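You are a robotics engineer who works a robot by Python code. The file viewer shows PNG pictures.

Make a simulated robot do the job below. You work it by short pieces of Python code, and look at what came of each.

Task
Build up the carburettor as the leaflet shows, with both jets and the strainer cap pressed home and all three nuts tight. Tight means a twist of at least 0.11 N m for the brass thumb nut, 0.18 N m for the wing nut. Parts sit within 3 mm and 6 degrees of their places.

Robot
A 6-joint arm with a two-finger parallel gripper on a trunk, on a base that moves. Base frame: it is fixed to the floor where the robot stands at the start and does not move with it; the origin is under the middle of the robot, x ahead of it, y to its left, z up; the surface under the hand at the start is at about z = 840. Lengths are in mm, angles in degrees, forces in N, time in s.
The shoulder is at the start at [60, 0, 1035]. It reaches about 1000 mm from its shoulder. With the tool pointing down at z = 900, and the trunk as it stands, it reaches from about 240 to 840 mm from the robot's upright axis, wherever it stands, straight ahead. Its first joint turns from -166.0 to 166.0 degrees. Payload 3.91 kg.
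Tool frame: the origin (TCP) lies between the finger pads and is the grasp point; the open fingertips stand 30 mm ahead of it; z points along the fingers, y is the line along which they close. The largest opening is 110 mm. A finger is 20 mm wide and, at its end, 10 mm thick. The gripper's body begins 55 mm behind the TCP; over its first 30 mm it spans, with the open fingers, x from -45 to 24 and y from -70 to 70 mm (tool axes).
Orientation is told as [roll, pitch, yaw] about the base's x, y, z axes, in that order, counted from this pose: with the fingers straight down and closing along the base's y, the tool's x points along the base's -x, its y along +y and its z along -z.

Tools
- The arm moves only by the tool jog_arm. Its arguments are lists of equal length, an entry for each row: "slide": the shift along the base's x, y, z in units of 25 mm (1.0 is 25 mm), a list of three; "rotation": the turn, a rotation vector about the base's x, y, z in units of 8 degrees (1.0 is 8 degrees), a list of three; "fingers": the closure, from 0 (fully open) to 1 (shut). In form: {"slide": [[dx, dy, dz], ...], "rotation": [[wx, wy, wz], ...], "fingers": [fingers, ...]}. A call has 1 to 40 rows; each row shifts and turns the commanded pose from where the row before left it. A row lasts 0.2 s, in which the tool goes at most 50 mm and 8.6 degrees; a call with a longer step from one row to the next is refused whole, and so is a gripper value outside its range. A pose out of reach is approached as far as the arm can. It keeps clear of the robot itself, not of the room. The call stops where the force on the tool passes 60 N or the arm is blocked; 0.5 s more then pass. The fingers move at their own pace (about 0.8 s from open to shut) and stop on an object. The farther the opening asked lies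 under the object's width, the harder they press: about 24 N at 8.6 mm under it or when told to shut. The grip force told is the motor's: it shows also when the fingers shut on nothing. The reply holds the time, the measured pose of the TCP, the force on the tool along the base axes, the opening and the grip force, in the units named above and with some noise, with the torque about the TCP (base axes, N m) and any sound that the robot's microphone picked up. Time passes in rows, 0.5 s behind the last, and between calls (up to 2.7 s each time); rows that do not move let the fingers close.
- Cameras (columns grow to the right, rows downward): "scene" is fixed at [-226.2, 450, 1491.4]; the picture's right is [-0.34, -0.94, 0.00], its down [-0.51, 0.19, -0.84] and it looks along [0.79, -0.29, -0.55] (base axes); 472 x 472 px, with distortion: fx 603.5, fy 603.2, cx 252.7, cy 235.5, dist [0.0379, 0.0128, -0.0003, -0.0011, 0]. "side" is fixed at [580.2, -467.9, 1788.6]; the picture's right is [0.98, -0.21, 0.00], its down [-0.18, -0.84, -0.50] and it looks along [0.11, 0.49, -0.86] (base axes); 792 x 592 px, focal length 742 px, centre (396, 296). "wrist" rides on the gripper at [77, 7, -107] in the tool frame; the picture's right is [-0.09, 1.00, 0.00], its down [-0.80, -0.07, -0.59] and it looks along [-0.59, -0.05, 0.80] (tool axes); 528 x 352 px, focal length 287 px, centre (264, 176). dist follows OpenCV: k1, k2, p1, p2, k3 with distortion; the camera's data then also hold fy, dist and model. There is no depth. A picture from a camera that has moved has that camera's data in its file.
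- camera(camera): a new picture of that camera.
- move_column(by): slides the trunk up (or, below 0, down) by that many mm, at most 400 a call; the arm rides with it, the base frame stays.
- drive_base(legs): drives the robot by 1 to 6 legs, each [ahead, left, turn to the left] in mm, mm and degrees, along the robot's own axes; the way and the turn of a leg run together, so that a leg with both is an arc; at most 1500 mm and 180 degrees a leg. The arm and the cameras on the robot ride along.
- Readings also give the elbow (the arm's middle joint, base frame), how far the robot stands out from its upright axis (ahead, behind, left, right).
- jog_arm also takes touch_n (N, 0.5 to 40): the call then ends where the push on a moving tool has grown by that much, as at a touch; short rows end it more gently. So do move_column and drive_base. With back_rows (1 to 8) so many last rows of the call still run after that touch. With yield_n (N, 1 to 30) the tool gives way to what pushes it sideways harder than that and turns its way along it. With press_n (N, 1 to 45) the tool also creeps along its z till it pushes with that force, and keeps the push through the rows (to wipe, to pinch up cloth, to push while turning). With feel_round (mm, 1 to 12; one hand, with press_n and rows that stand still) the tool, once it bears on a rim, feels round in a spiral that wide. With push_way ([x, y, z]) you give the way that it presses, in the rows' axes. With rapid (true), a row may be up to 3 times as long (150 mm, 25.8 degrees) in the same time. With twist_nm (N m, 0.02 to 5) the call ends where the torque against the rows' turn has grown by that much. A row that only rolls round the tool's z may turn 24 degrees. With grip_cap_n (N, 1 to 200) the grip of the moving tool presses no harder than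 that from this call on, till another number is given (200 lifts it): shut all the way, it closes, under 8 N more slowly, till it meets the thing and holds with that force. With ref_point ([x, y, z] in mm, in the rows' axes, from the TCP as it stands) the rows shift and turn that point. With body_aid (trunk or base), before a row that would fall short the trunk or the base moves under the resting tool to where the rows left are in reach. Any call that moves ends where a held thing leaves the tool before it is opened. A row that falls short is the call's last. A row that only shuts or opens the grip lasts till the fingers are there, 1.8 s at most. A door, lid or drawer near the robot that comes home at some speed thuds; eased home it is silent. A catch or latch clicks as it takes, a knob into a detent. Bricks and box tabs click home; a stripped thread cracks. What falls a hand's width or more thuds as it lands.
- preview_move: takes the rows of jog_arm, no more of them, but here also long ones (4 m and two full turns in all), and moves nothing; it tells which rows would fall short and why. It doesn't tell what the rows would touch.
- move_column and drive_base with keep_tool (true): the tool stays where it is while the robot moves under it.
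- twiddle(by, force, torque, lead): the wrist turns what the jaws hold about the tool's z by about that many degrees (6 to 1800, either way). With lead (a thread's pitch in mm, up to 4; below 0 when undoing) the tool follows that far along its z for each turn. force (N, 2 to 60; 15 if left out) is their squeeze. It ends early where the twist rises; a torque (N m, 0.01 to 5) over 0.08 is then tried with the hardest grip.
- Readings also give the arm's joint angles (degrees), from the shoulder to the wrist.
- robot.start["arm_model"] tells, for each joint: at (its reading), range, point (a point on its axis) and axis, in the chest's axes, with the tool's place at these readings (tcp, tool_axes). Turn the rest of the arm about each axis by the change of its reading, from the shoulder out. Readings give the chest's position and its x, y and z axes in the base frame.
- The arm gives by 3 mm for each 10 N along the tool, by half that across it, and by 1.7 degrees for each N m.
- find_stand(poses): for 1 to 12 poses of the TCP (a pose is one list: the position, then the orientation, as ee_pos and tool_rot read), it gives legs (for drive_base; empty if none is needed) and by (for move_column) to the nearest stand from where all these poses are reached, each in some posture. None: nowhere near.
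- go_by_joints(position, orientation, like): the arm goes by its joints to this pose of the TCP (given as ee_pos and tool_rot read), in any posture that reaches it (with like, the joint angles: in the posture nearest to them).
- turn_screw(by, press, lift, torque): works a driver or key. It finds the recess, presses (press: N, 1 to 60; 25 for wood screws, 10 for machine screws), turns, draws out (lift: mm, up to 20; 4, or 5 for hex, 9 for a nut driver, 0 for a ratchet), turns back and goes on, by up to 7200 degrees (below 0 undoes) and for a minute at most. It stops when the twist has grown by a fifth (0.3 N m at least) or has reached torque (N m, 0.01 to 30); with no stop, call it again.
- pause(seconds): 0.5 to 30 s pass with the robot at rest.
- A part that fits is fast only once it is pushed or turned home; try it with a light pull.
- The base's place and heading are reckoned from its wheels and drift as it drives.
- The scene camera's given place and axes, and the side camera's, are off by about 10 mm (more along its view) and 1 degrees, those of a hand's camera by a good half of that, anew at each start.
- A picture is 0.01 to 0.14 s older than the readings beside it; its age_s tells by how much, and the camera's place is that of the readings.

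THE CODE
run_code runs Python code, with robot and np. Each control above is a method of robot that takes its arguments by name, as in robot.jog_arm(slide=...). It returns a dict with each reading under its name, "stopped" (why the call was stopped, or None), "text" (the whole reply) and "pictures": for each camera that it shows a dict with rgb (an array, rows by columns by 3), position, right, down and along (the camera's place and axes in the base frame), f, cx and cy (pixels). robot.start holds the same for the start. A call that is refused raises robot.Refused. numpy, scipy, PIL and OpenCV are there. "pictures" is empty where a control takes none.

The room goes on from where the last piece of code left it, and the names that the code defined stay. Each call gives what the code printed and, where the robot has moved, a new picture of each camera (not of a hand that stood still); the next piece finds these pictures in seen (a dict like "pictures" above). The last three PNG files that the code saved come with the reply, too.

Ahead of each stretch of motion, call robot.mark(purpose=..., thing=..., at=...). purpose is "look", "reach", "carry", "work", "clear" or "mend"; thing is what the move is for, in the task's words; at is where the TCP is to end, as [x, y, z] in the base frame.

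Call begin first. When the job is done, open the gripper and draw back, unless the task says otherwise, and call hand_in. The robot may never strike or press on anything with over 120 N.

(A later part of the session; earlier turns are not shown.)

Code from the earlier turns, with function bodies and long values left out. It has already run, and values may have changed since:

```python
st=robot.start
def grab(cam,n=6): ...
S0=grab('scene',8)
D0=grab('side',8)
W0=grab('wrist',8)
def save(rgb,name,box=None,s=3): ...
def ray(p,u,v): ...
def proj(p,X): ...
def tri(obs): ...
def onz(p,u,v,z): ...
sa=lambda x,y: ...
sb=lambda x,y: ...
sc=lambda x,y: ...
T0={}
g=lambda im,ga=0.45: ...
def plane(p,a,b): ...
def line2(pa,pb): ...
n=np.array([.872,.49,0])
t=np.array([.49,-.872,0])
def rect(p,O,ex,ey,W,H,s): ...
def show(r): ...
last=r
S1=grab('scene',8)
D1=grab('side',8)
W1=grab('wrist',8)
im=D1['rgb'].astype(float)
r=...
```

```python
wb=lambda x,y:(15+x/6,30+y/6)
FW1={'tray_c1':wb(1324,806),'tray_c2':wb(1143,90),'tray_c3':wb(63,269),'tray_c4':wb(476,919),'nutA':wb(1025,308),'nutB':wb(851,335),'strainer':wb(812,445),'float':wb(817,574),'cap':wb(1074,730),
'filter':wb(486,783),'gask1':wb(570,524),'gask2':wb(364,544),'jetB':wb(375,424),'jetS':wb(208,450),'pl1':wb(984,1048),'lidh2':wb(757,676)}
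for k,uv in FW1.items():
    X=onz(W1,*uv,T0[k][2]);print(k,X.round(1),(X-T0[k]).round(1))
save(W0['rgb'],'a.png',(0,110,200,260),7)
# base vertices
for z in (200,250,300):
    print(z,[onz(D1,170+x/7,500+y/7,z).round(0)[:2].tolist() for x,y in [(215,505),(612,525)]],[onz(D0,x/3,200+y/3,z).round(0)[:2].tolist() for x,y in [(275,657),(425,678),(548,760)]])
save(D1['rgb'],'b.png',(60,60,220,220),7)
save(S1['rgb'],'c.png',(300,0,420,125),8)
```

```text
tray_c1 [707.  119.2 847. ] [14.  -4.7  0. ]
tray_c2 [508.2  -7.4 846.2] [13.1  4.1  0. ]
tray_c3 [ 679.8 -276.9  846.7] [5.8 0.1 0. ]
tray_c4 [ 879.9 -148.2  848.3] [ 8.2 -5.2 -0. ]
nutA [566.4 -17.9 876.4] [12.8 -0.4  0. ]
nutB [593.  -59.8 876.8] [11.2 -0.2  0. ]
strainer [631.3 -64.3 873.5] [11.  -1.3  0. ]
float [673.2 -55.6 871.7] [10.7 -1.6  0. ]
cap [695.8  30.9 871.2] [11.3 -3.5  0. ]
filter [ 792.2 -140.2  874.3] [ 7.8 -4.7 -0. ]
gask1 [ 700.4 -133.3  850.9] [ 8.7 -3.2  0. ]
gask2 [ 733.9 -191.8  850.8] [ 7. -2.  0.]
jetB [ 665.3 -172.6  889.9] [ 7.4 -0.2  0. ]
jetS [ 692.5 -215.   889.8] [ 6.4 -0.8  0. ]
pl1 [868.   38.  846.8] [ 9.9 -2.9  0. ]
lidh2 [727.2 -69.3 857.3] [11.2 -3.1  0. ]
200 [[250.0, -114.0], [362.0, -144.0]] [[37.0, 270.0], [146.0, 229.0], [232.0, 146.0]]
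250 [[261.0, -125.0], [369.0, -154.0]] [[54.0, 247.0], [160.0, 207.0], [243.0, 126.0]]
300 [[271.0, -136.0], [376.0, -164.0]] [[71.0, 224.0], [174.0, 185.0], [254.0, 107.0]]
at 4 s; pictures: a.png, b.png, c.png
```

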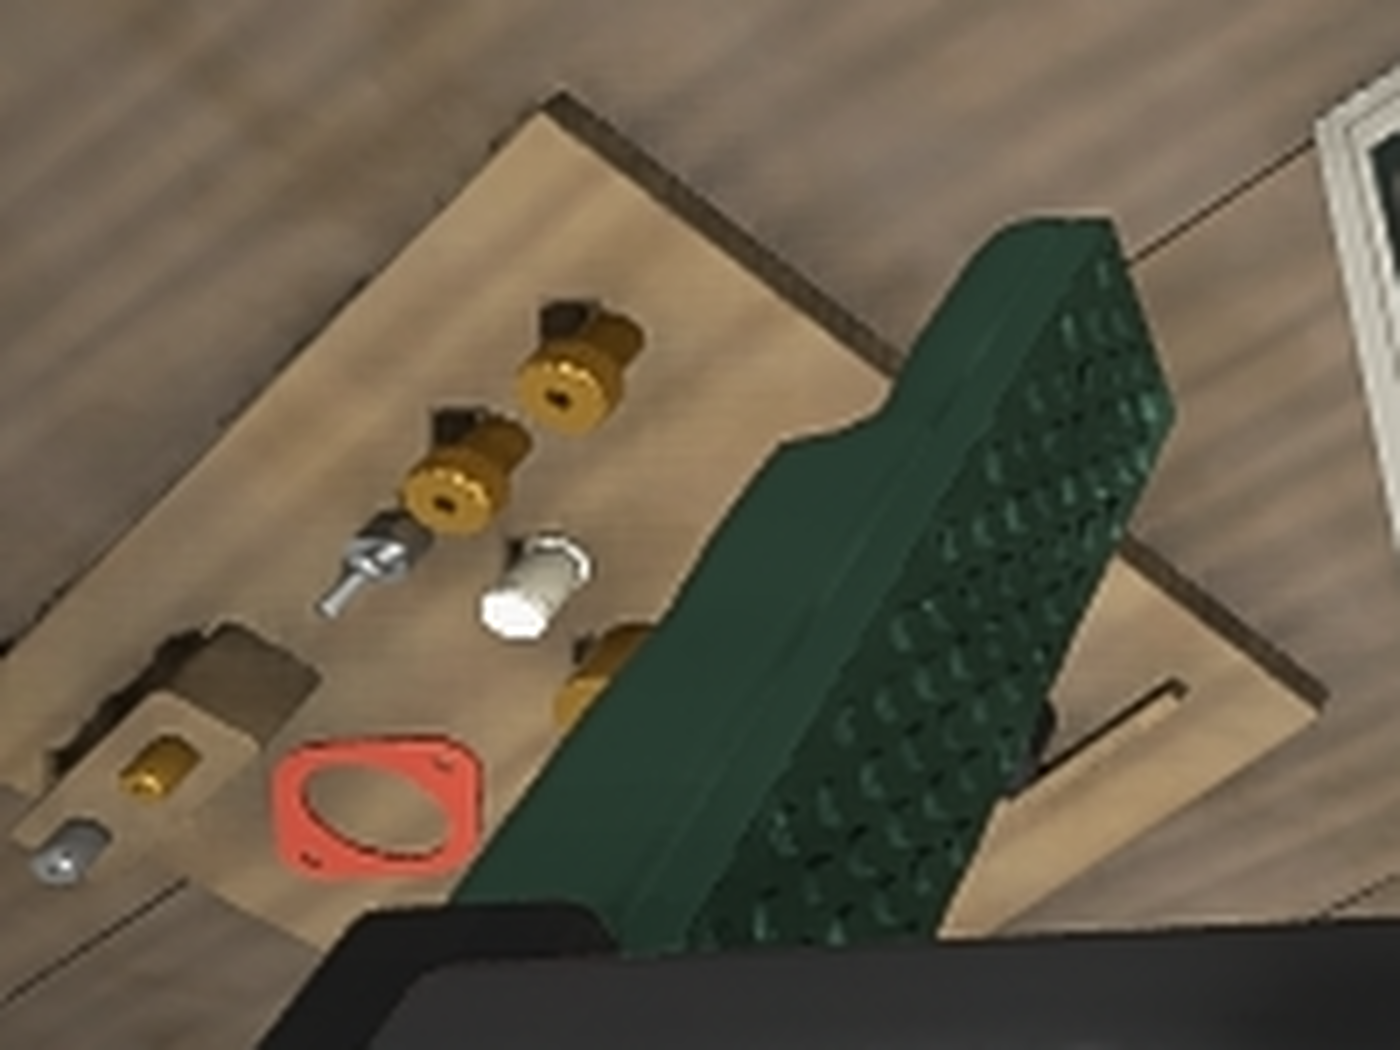

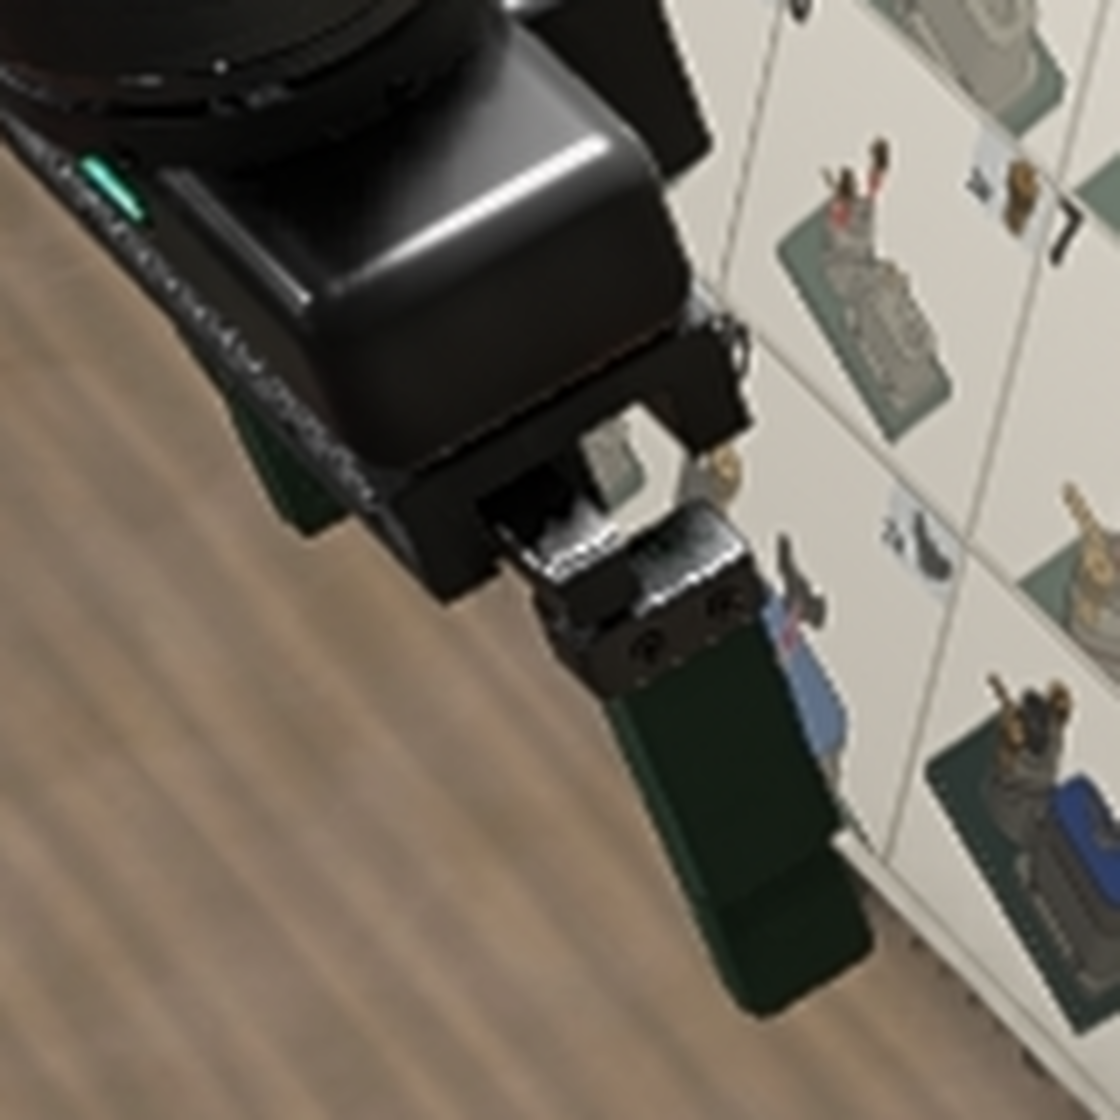

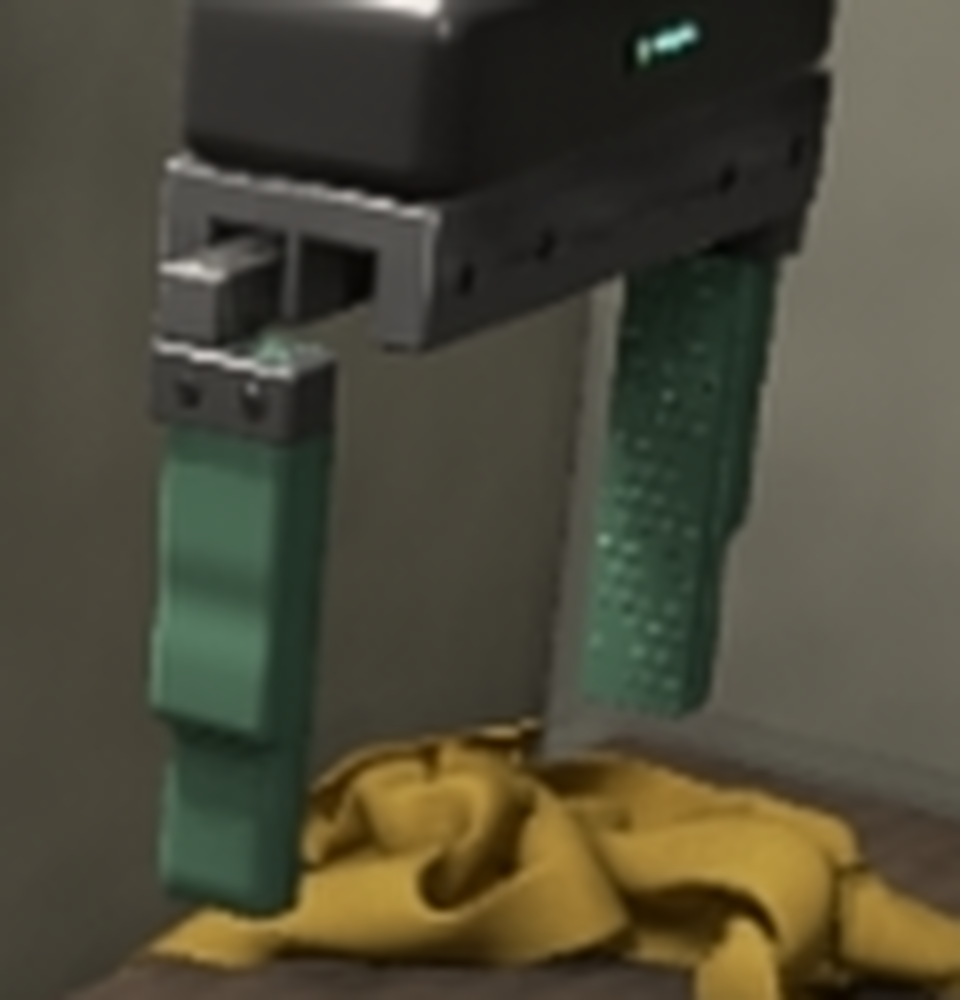

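```python
for z in (0,20,40,60):
    print(z,[onz(D0,130+x/6,400+y/6,z).round(0)[:2].tolist() for x,y in [(525,660),(562,940)]])
from scipy.spatial.transform import Rotation as Rot
from scipy.optimize import least_squares
R0=np.diag([-1.,1,-1])
def Rtool(rot): return Rot.from_euler('xyz',rot,degrees=True).as_matrix()@R0
def camR(p): 
    M=np.array([p['right'],p['down'],p['along']],float).T
    U,_,Vt=np.linalg.svd(M);return U@Vt
# nominal mount
for p,r in ((W0,st),(W1,last)):
    Rt=Rtool(r['tool_rot']);print(Rt.T@(p['position']-np.array(r['ee_pos'])),(Rt.T@camR(p)).T.round(4))
save(W1['rgb'],'a.png',(100,110,420,260),4)
save(S0['rgb'],'b.png',(120,110,280,230),8)
save(D0['rgb'],'c.png',(50,0,160,130),8)
```

```text
0 [[260.0, 64.0], [263.0, -46.0]]
20 [[263.0, 59.0], [267.0, -51.0]]
40 [[267.0, 53.0], [271.0, -55.0]]
60 [[270.0, 47.0], [274.0, -60.0]]
[  76.98679276    7.26746489 -105.12600865] [[-0.0894  0.996  -0.0025]
 [-0.8016 -0.0735 -0.5933]
 [-0.5911 -0.0511  0.805 ]]
[  76.76855132    6.21347706 -105.51100526] [[-0.0875  0.9962  0.0011]
 [-0.8012 -0.0697 -0.5943]
 [-0.592  -0.0529  0.8042]]
at 4 s; pictures: a.png, b.png, c.png
```

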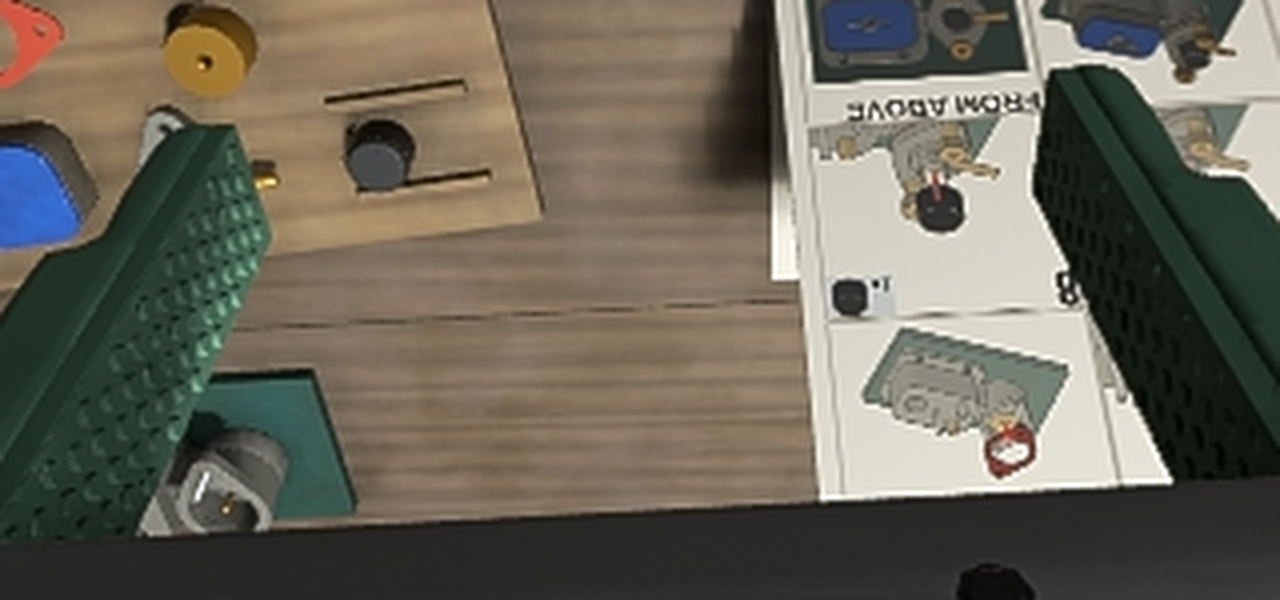

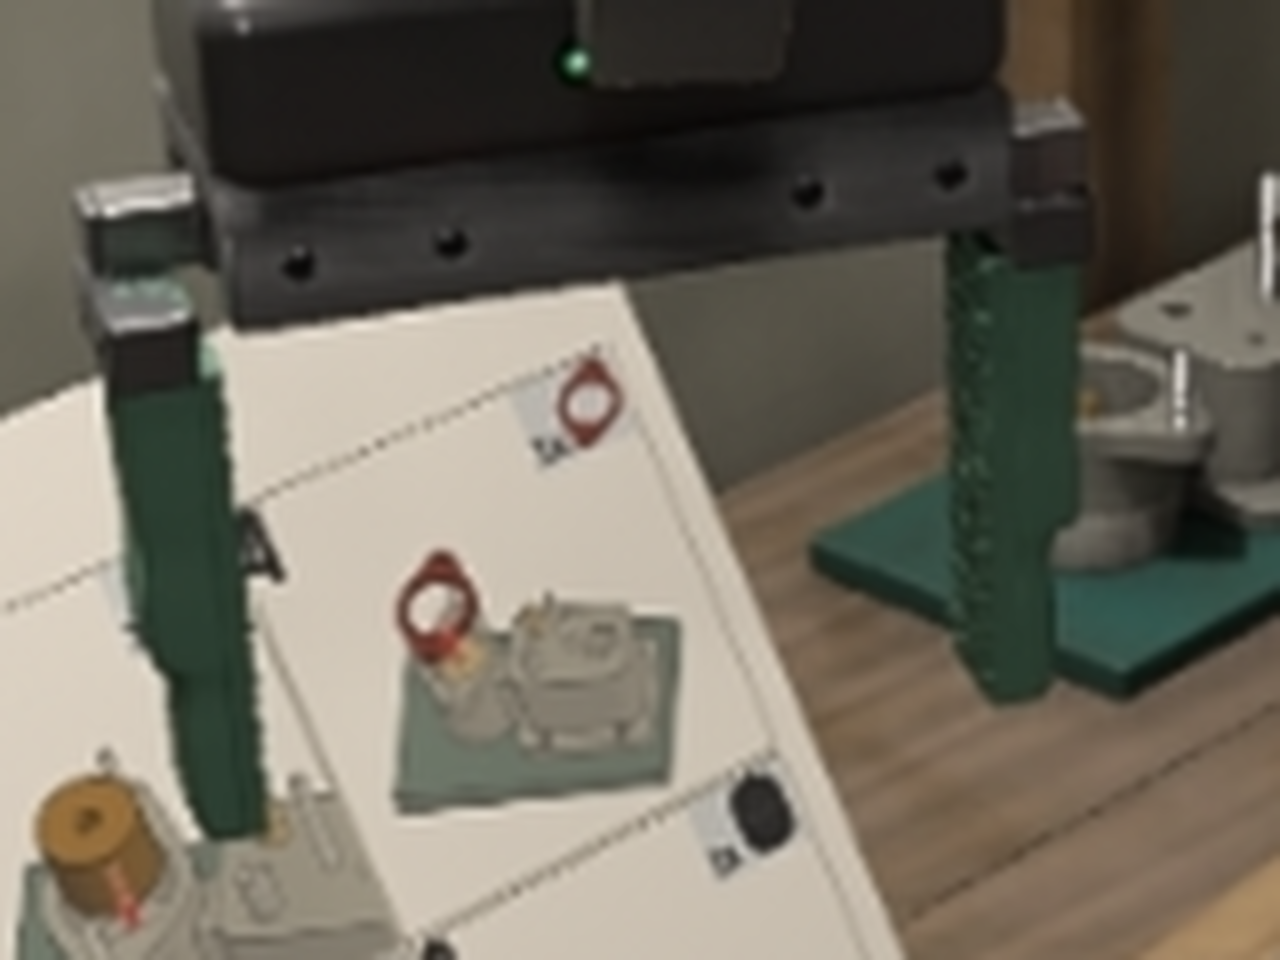

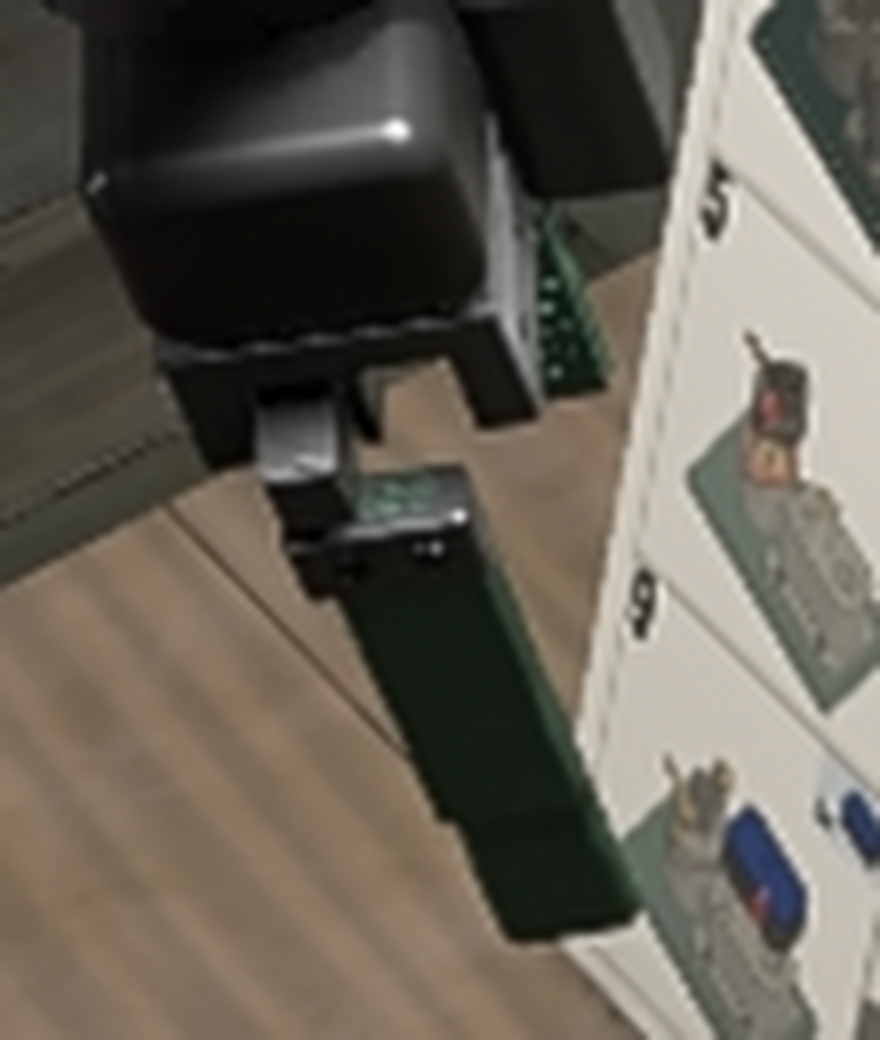

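```python
LOG=[]
def rec(r):
    global last
    last=r; LOG.append(r); return r
def cur(): return np.array(last['ee_pos'],float), np.array(last['tool_rot'],float)
def g2c(gap): return float(np.clip(1-gap/110.,0,1))
FING=[0.0]
def path_rows(wps,rot=None,gap=None,vmax=40.,wmax=7.5,blend=25.,start=None,tail=0,nmin=2,gap_from=0.0,gap_to=1.0,rot_from=0.0,rot_to=1.0):
    """smooth path through waypoints; rot = final [roll,pitch,yaw] or yaw"""
    p0,r0=cur()
    if start is not None:p0=np.array(start,float)
    pts=[p0]+[np.array(w,float) for w in wps]
    dense=[pts[0]]
    for i in range(1,len(pts)-1):
        a,b,c=pts[i-1],pts[i],pts[i+1];la,lc=np.linalg.norm(b-a),np.linalg.norm(c-b)
        k=min(blend,la*.5 if i>1 else la*.7,lc*.5 if i<len(pts)-2 else lc*.7)
        A=b+(a-b)/la*k;C=b+(c-b)/lc*k
        dense+= [(1-s)**2*A+2*s*(1-s)*b+s*s*C for s in np.linspace(0,1,12)]
    dense.append(pts[-1]);dense=np.array(dense)
    s=np.r_[0,np.cumsum(np.linalg.norm(np.diff(dense,axis=0),axis=1))];L=s[-1]
    if rot is None: rv=np.zeros(3)
    else:
        if np.isscalar(rot):rot=[0,0,rot]
        rv=np.degrees((Rot.from_euler('xyz',rot,degrees=True)*Rot.from_euler('xyz',r0,degrees=True).inv()).as_rotvec())
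    N=nmin
    while True:
        x=np.arange(N+1)/N
        v=np.minimum(1,np.minimum((np.arange(N)+.7)/2.5,(N-np.arange(N)-.5)/2.8));f=np.r_[0,np.cumsum(v)]/v.sum()
        fr=np.clip((f-rot_from)/(rot_to-rot_from),0,1)
        if np.diff(f).max()*L<=vmax and np.diff(fr).max()*np.linalg.norm(rv)<=wmax:break
        N+=1
    Pp=np.stack([np.interp(f*L,s,dense[:,k]) for k in range(3)],1) if L>0 else np.repeat(p0[None],N+1,0)
    sl=np.diff(Pp,axis=0)/25;ro=np.diff(fr)[:,None]*rv/8
    c0=FING[0];c1=c0 if gap is None else g2c(gap)
    fg=c0+(c1-c0)*np.clip((f[1:]-gap_from)/(gap_to-gap_from),0,1)
    sl=np.r_[sl,np.zeros((tail,3))];ro=np.r_[ro,np.zeros((tail,3))];fg=np.r_[fg,[c1]*tail]
    return dict(slide=sl.tolist(),rotation=ro.tolist(),fingers=[float(x) for x in fg])
def go(wps,rot=None,gap=None,kw={},**k):
    rows=path_rows(wps,rot,gap,**k)
    r=rec(robot.jog_arm(**rows,**kw));FING[0]=rows['fingers'][-1];show(r);return r
robot.mark(purpose='reach',thing='silver jet',at=[692,-215,965])
r=rec(robot.drive_base(legs=[[32,0,0]]));print(r['text'])
W2=grab('wrist',6);R2=last;D2=grab('side',6);S2=grab('scene',6)
```

```text
clock: 5.7
ee_pos: [472.0, 84.3, 1240.5]
tool_rot: [-0.1, 0.0, 28.9]
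contact_force: [1.2, -0.6, 1.0]
torque: [-0.04, -0.03, 0.0]
finger_gap: 109.6
finger_force: 0.1
joint angles: [-49.8, 19.2, 0.0, 78.7, 0.0, 82.2, 49.8]
elbow: [337.7, -246.9, 1544.5]
trunk travel left (down, up): [-538.0, 2.0]
robot x, y, heading: [266.9, -365.9, 28.9]
stands out: [447.0, 280.0, 390.0, 280.0]
chest position: [269.4, -367.9, 1122.0]
chest axes: [[0.8752, 0.4838, -0.0006], [-0.4838, 0.8752, -0.001], [0.0001, 0.0011, 1.0]]
at 6 s; pictures: scene, wrist, side
```

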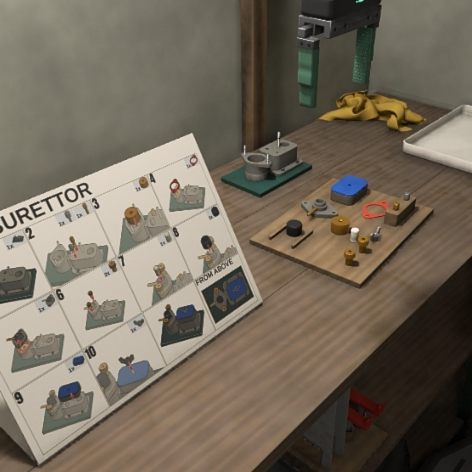

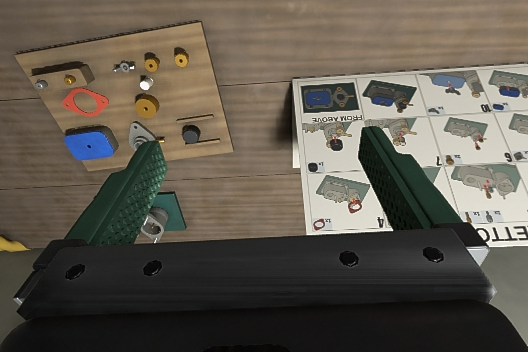

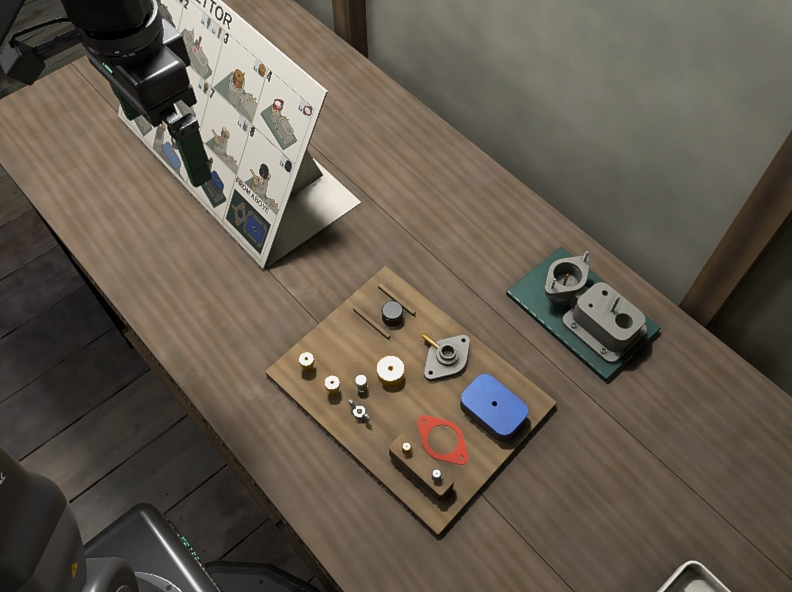

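```python
go([[690,-212,1030],[692,-215,965]],rot=0,gap=32,blend=60,vmax=45)
W3=grab('wrist',6);R3=last;D3=grab('side',6);S3=grab('scene',6)
save(W3['rgb'],'a.png',None,3)
print({a:b for a,b in W3.items() if a!='rgb'})
```

```text
{'stopped': None, 'clock': 9.4, 'ee_pos': [690.8, -217.6, 965.7], 'tool_rot': [-0.2, -0.1, 0.0], 'contact_force': [0.7, 0.6, 0.6], 'torque': [-0.02, -0.04, 0.02], 'finger_gap': 32.7, 'finger_force': 0.0}
    joint angles: [0.9, 37.0, 0.0, 108.3, -0.3, 34.6, 28.5] | joints allow a turn about the tool's z of: [140.0, -200.0]
{'position': array([ 612.9, -208.3, 1070.7]), 'right': array([ 0.0896,  0.9959, -0.0039]), 'down': array([ 0.7997, -0.0696,  0.5964]), 'along': array([ 0.5937, -0.0566, -0.8026]), 'f': 286.8, 'cx': 264.0, 'cy': 176.0, 'age_s': 0.038, 'ee': None, 'rot': None}
at 9 s; pictures: scene, wrist, side, a.png
```

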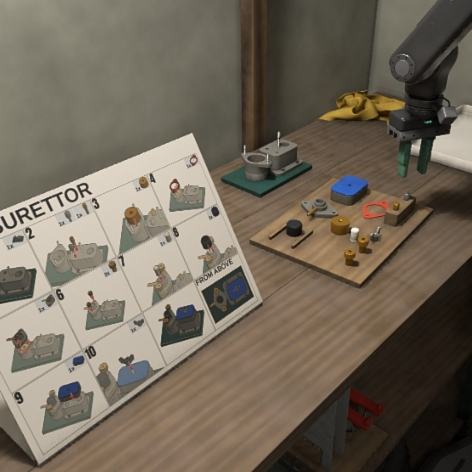

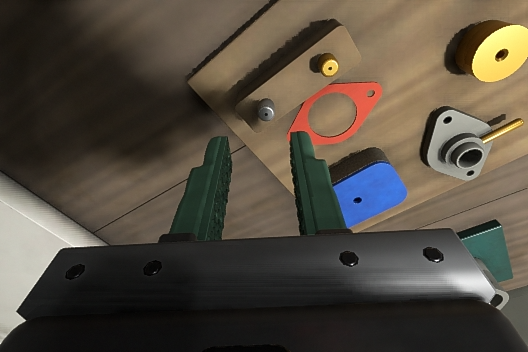

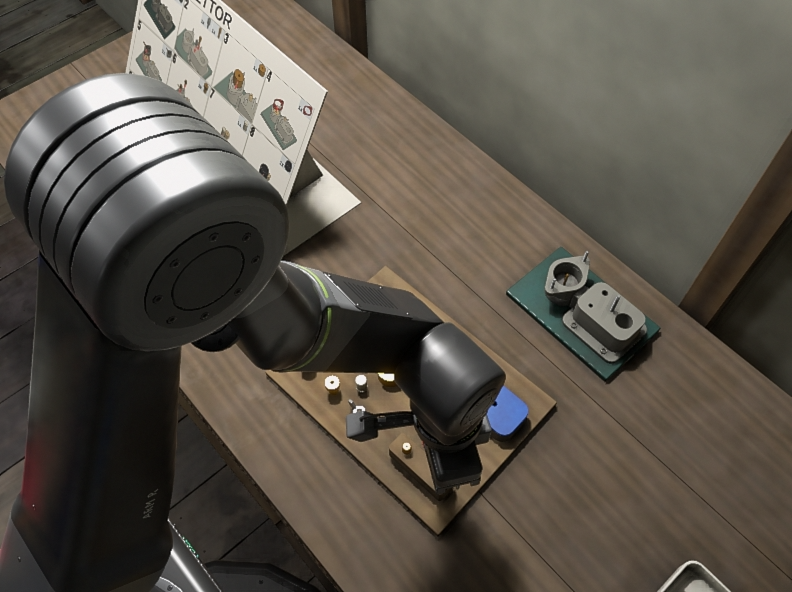

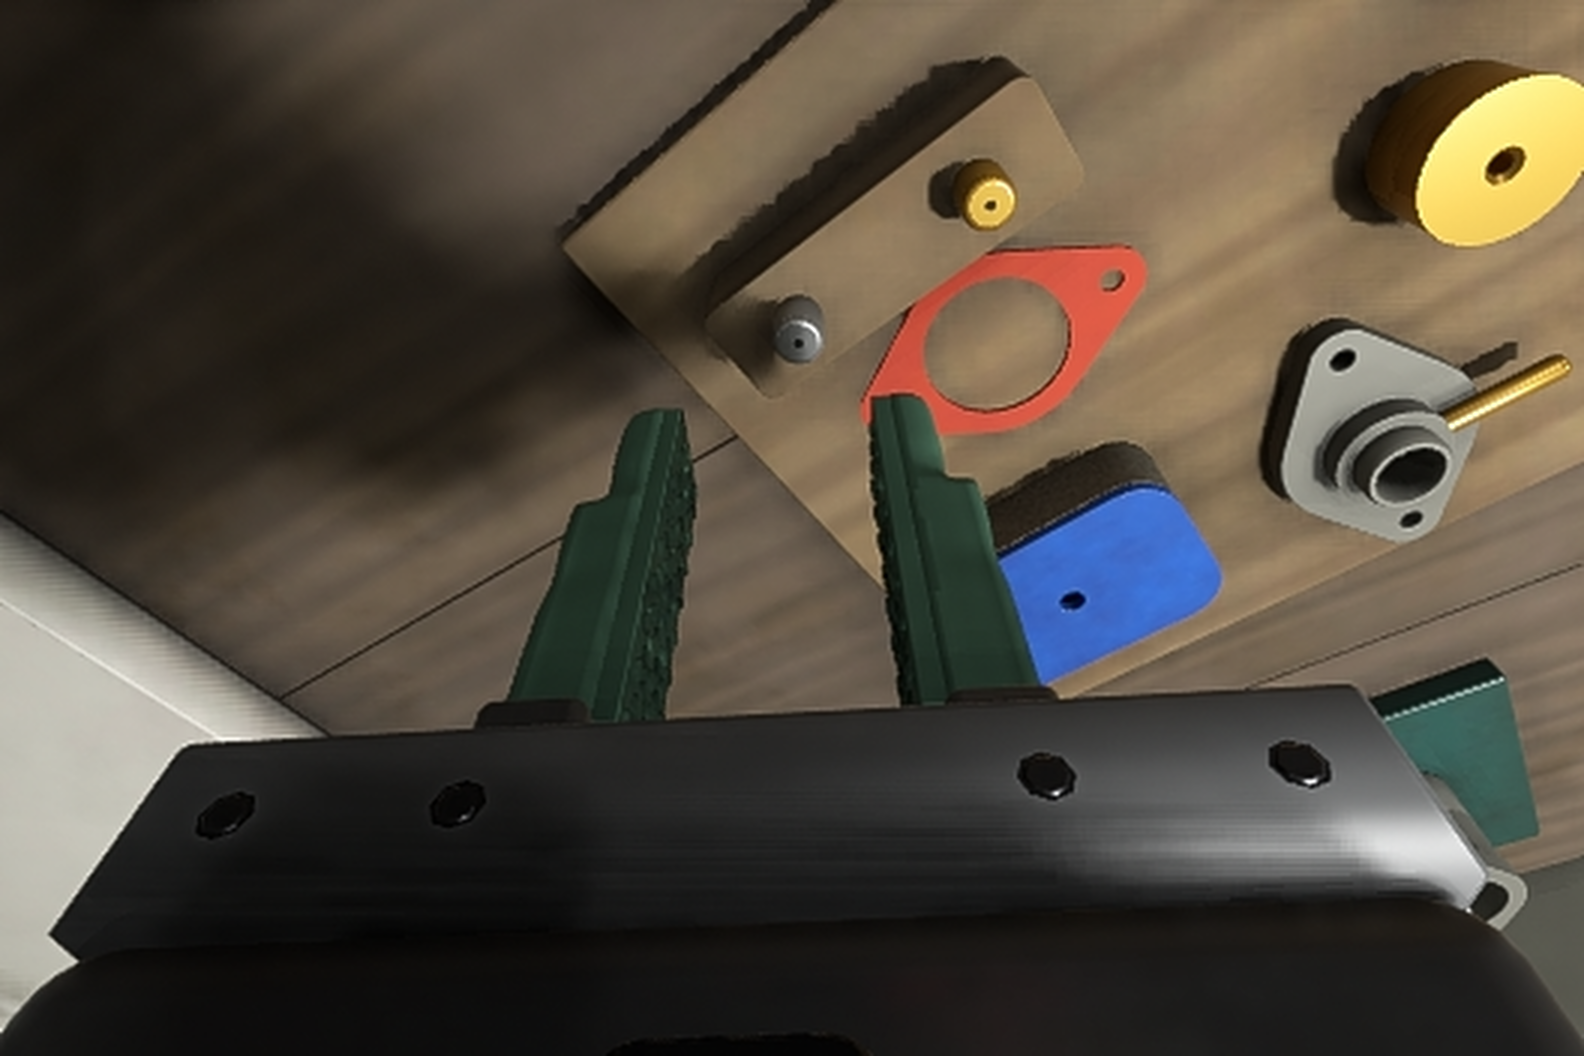

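```python
for p,r in ((W0,st),(W1,LOG and None),(W2,R2),(W3,R3)):
    print(p['position'],None if not r else r['ee_pos'])
save(W3['rgb'],'a.png',(180,40,400,180),7)
save(W3['rgb'],'b.png',(330,10,528,240),6)
save(W2['rgb'],'c.png',(5,10,245,250),6)
```

```text
[ 318.3  305.5 1258.2] [395.3, 298.0, 1153.1]
[ 372.6   37.8 1346.2] None
[ 400.2   53.7 1346.6] [472.0, 84.3, 1240.5]
[ 612.9 -208.3 1070.7] [690.8, -217.6, 965.7]
at 9 s; pictures: a.png, b.png, c.png
```

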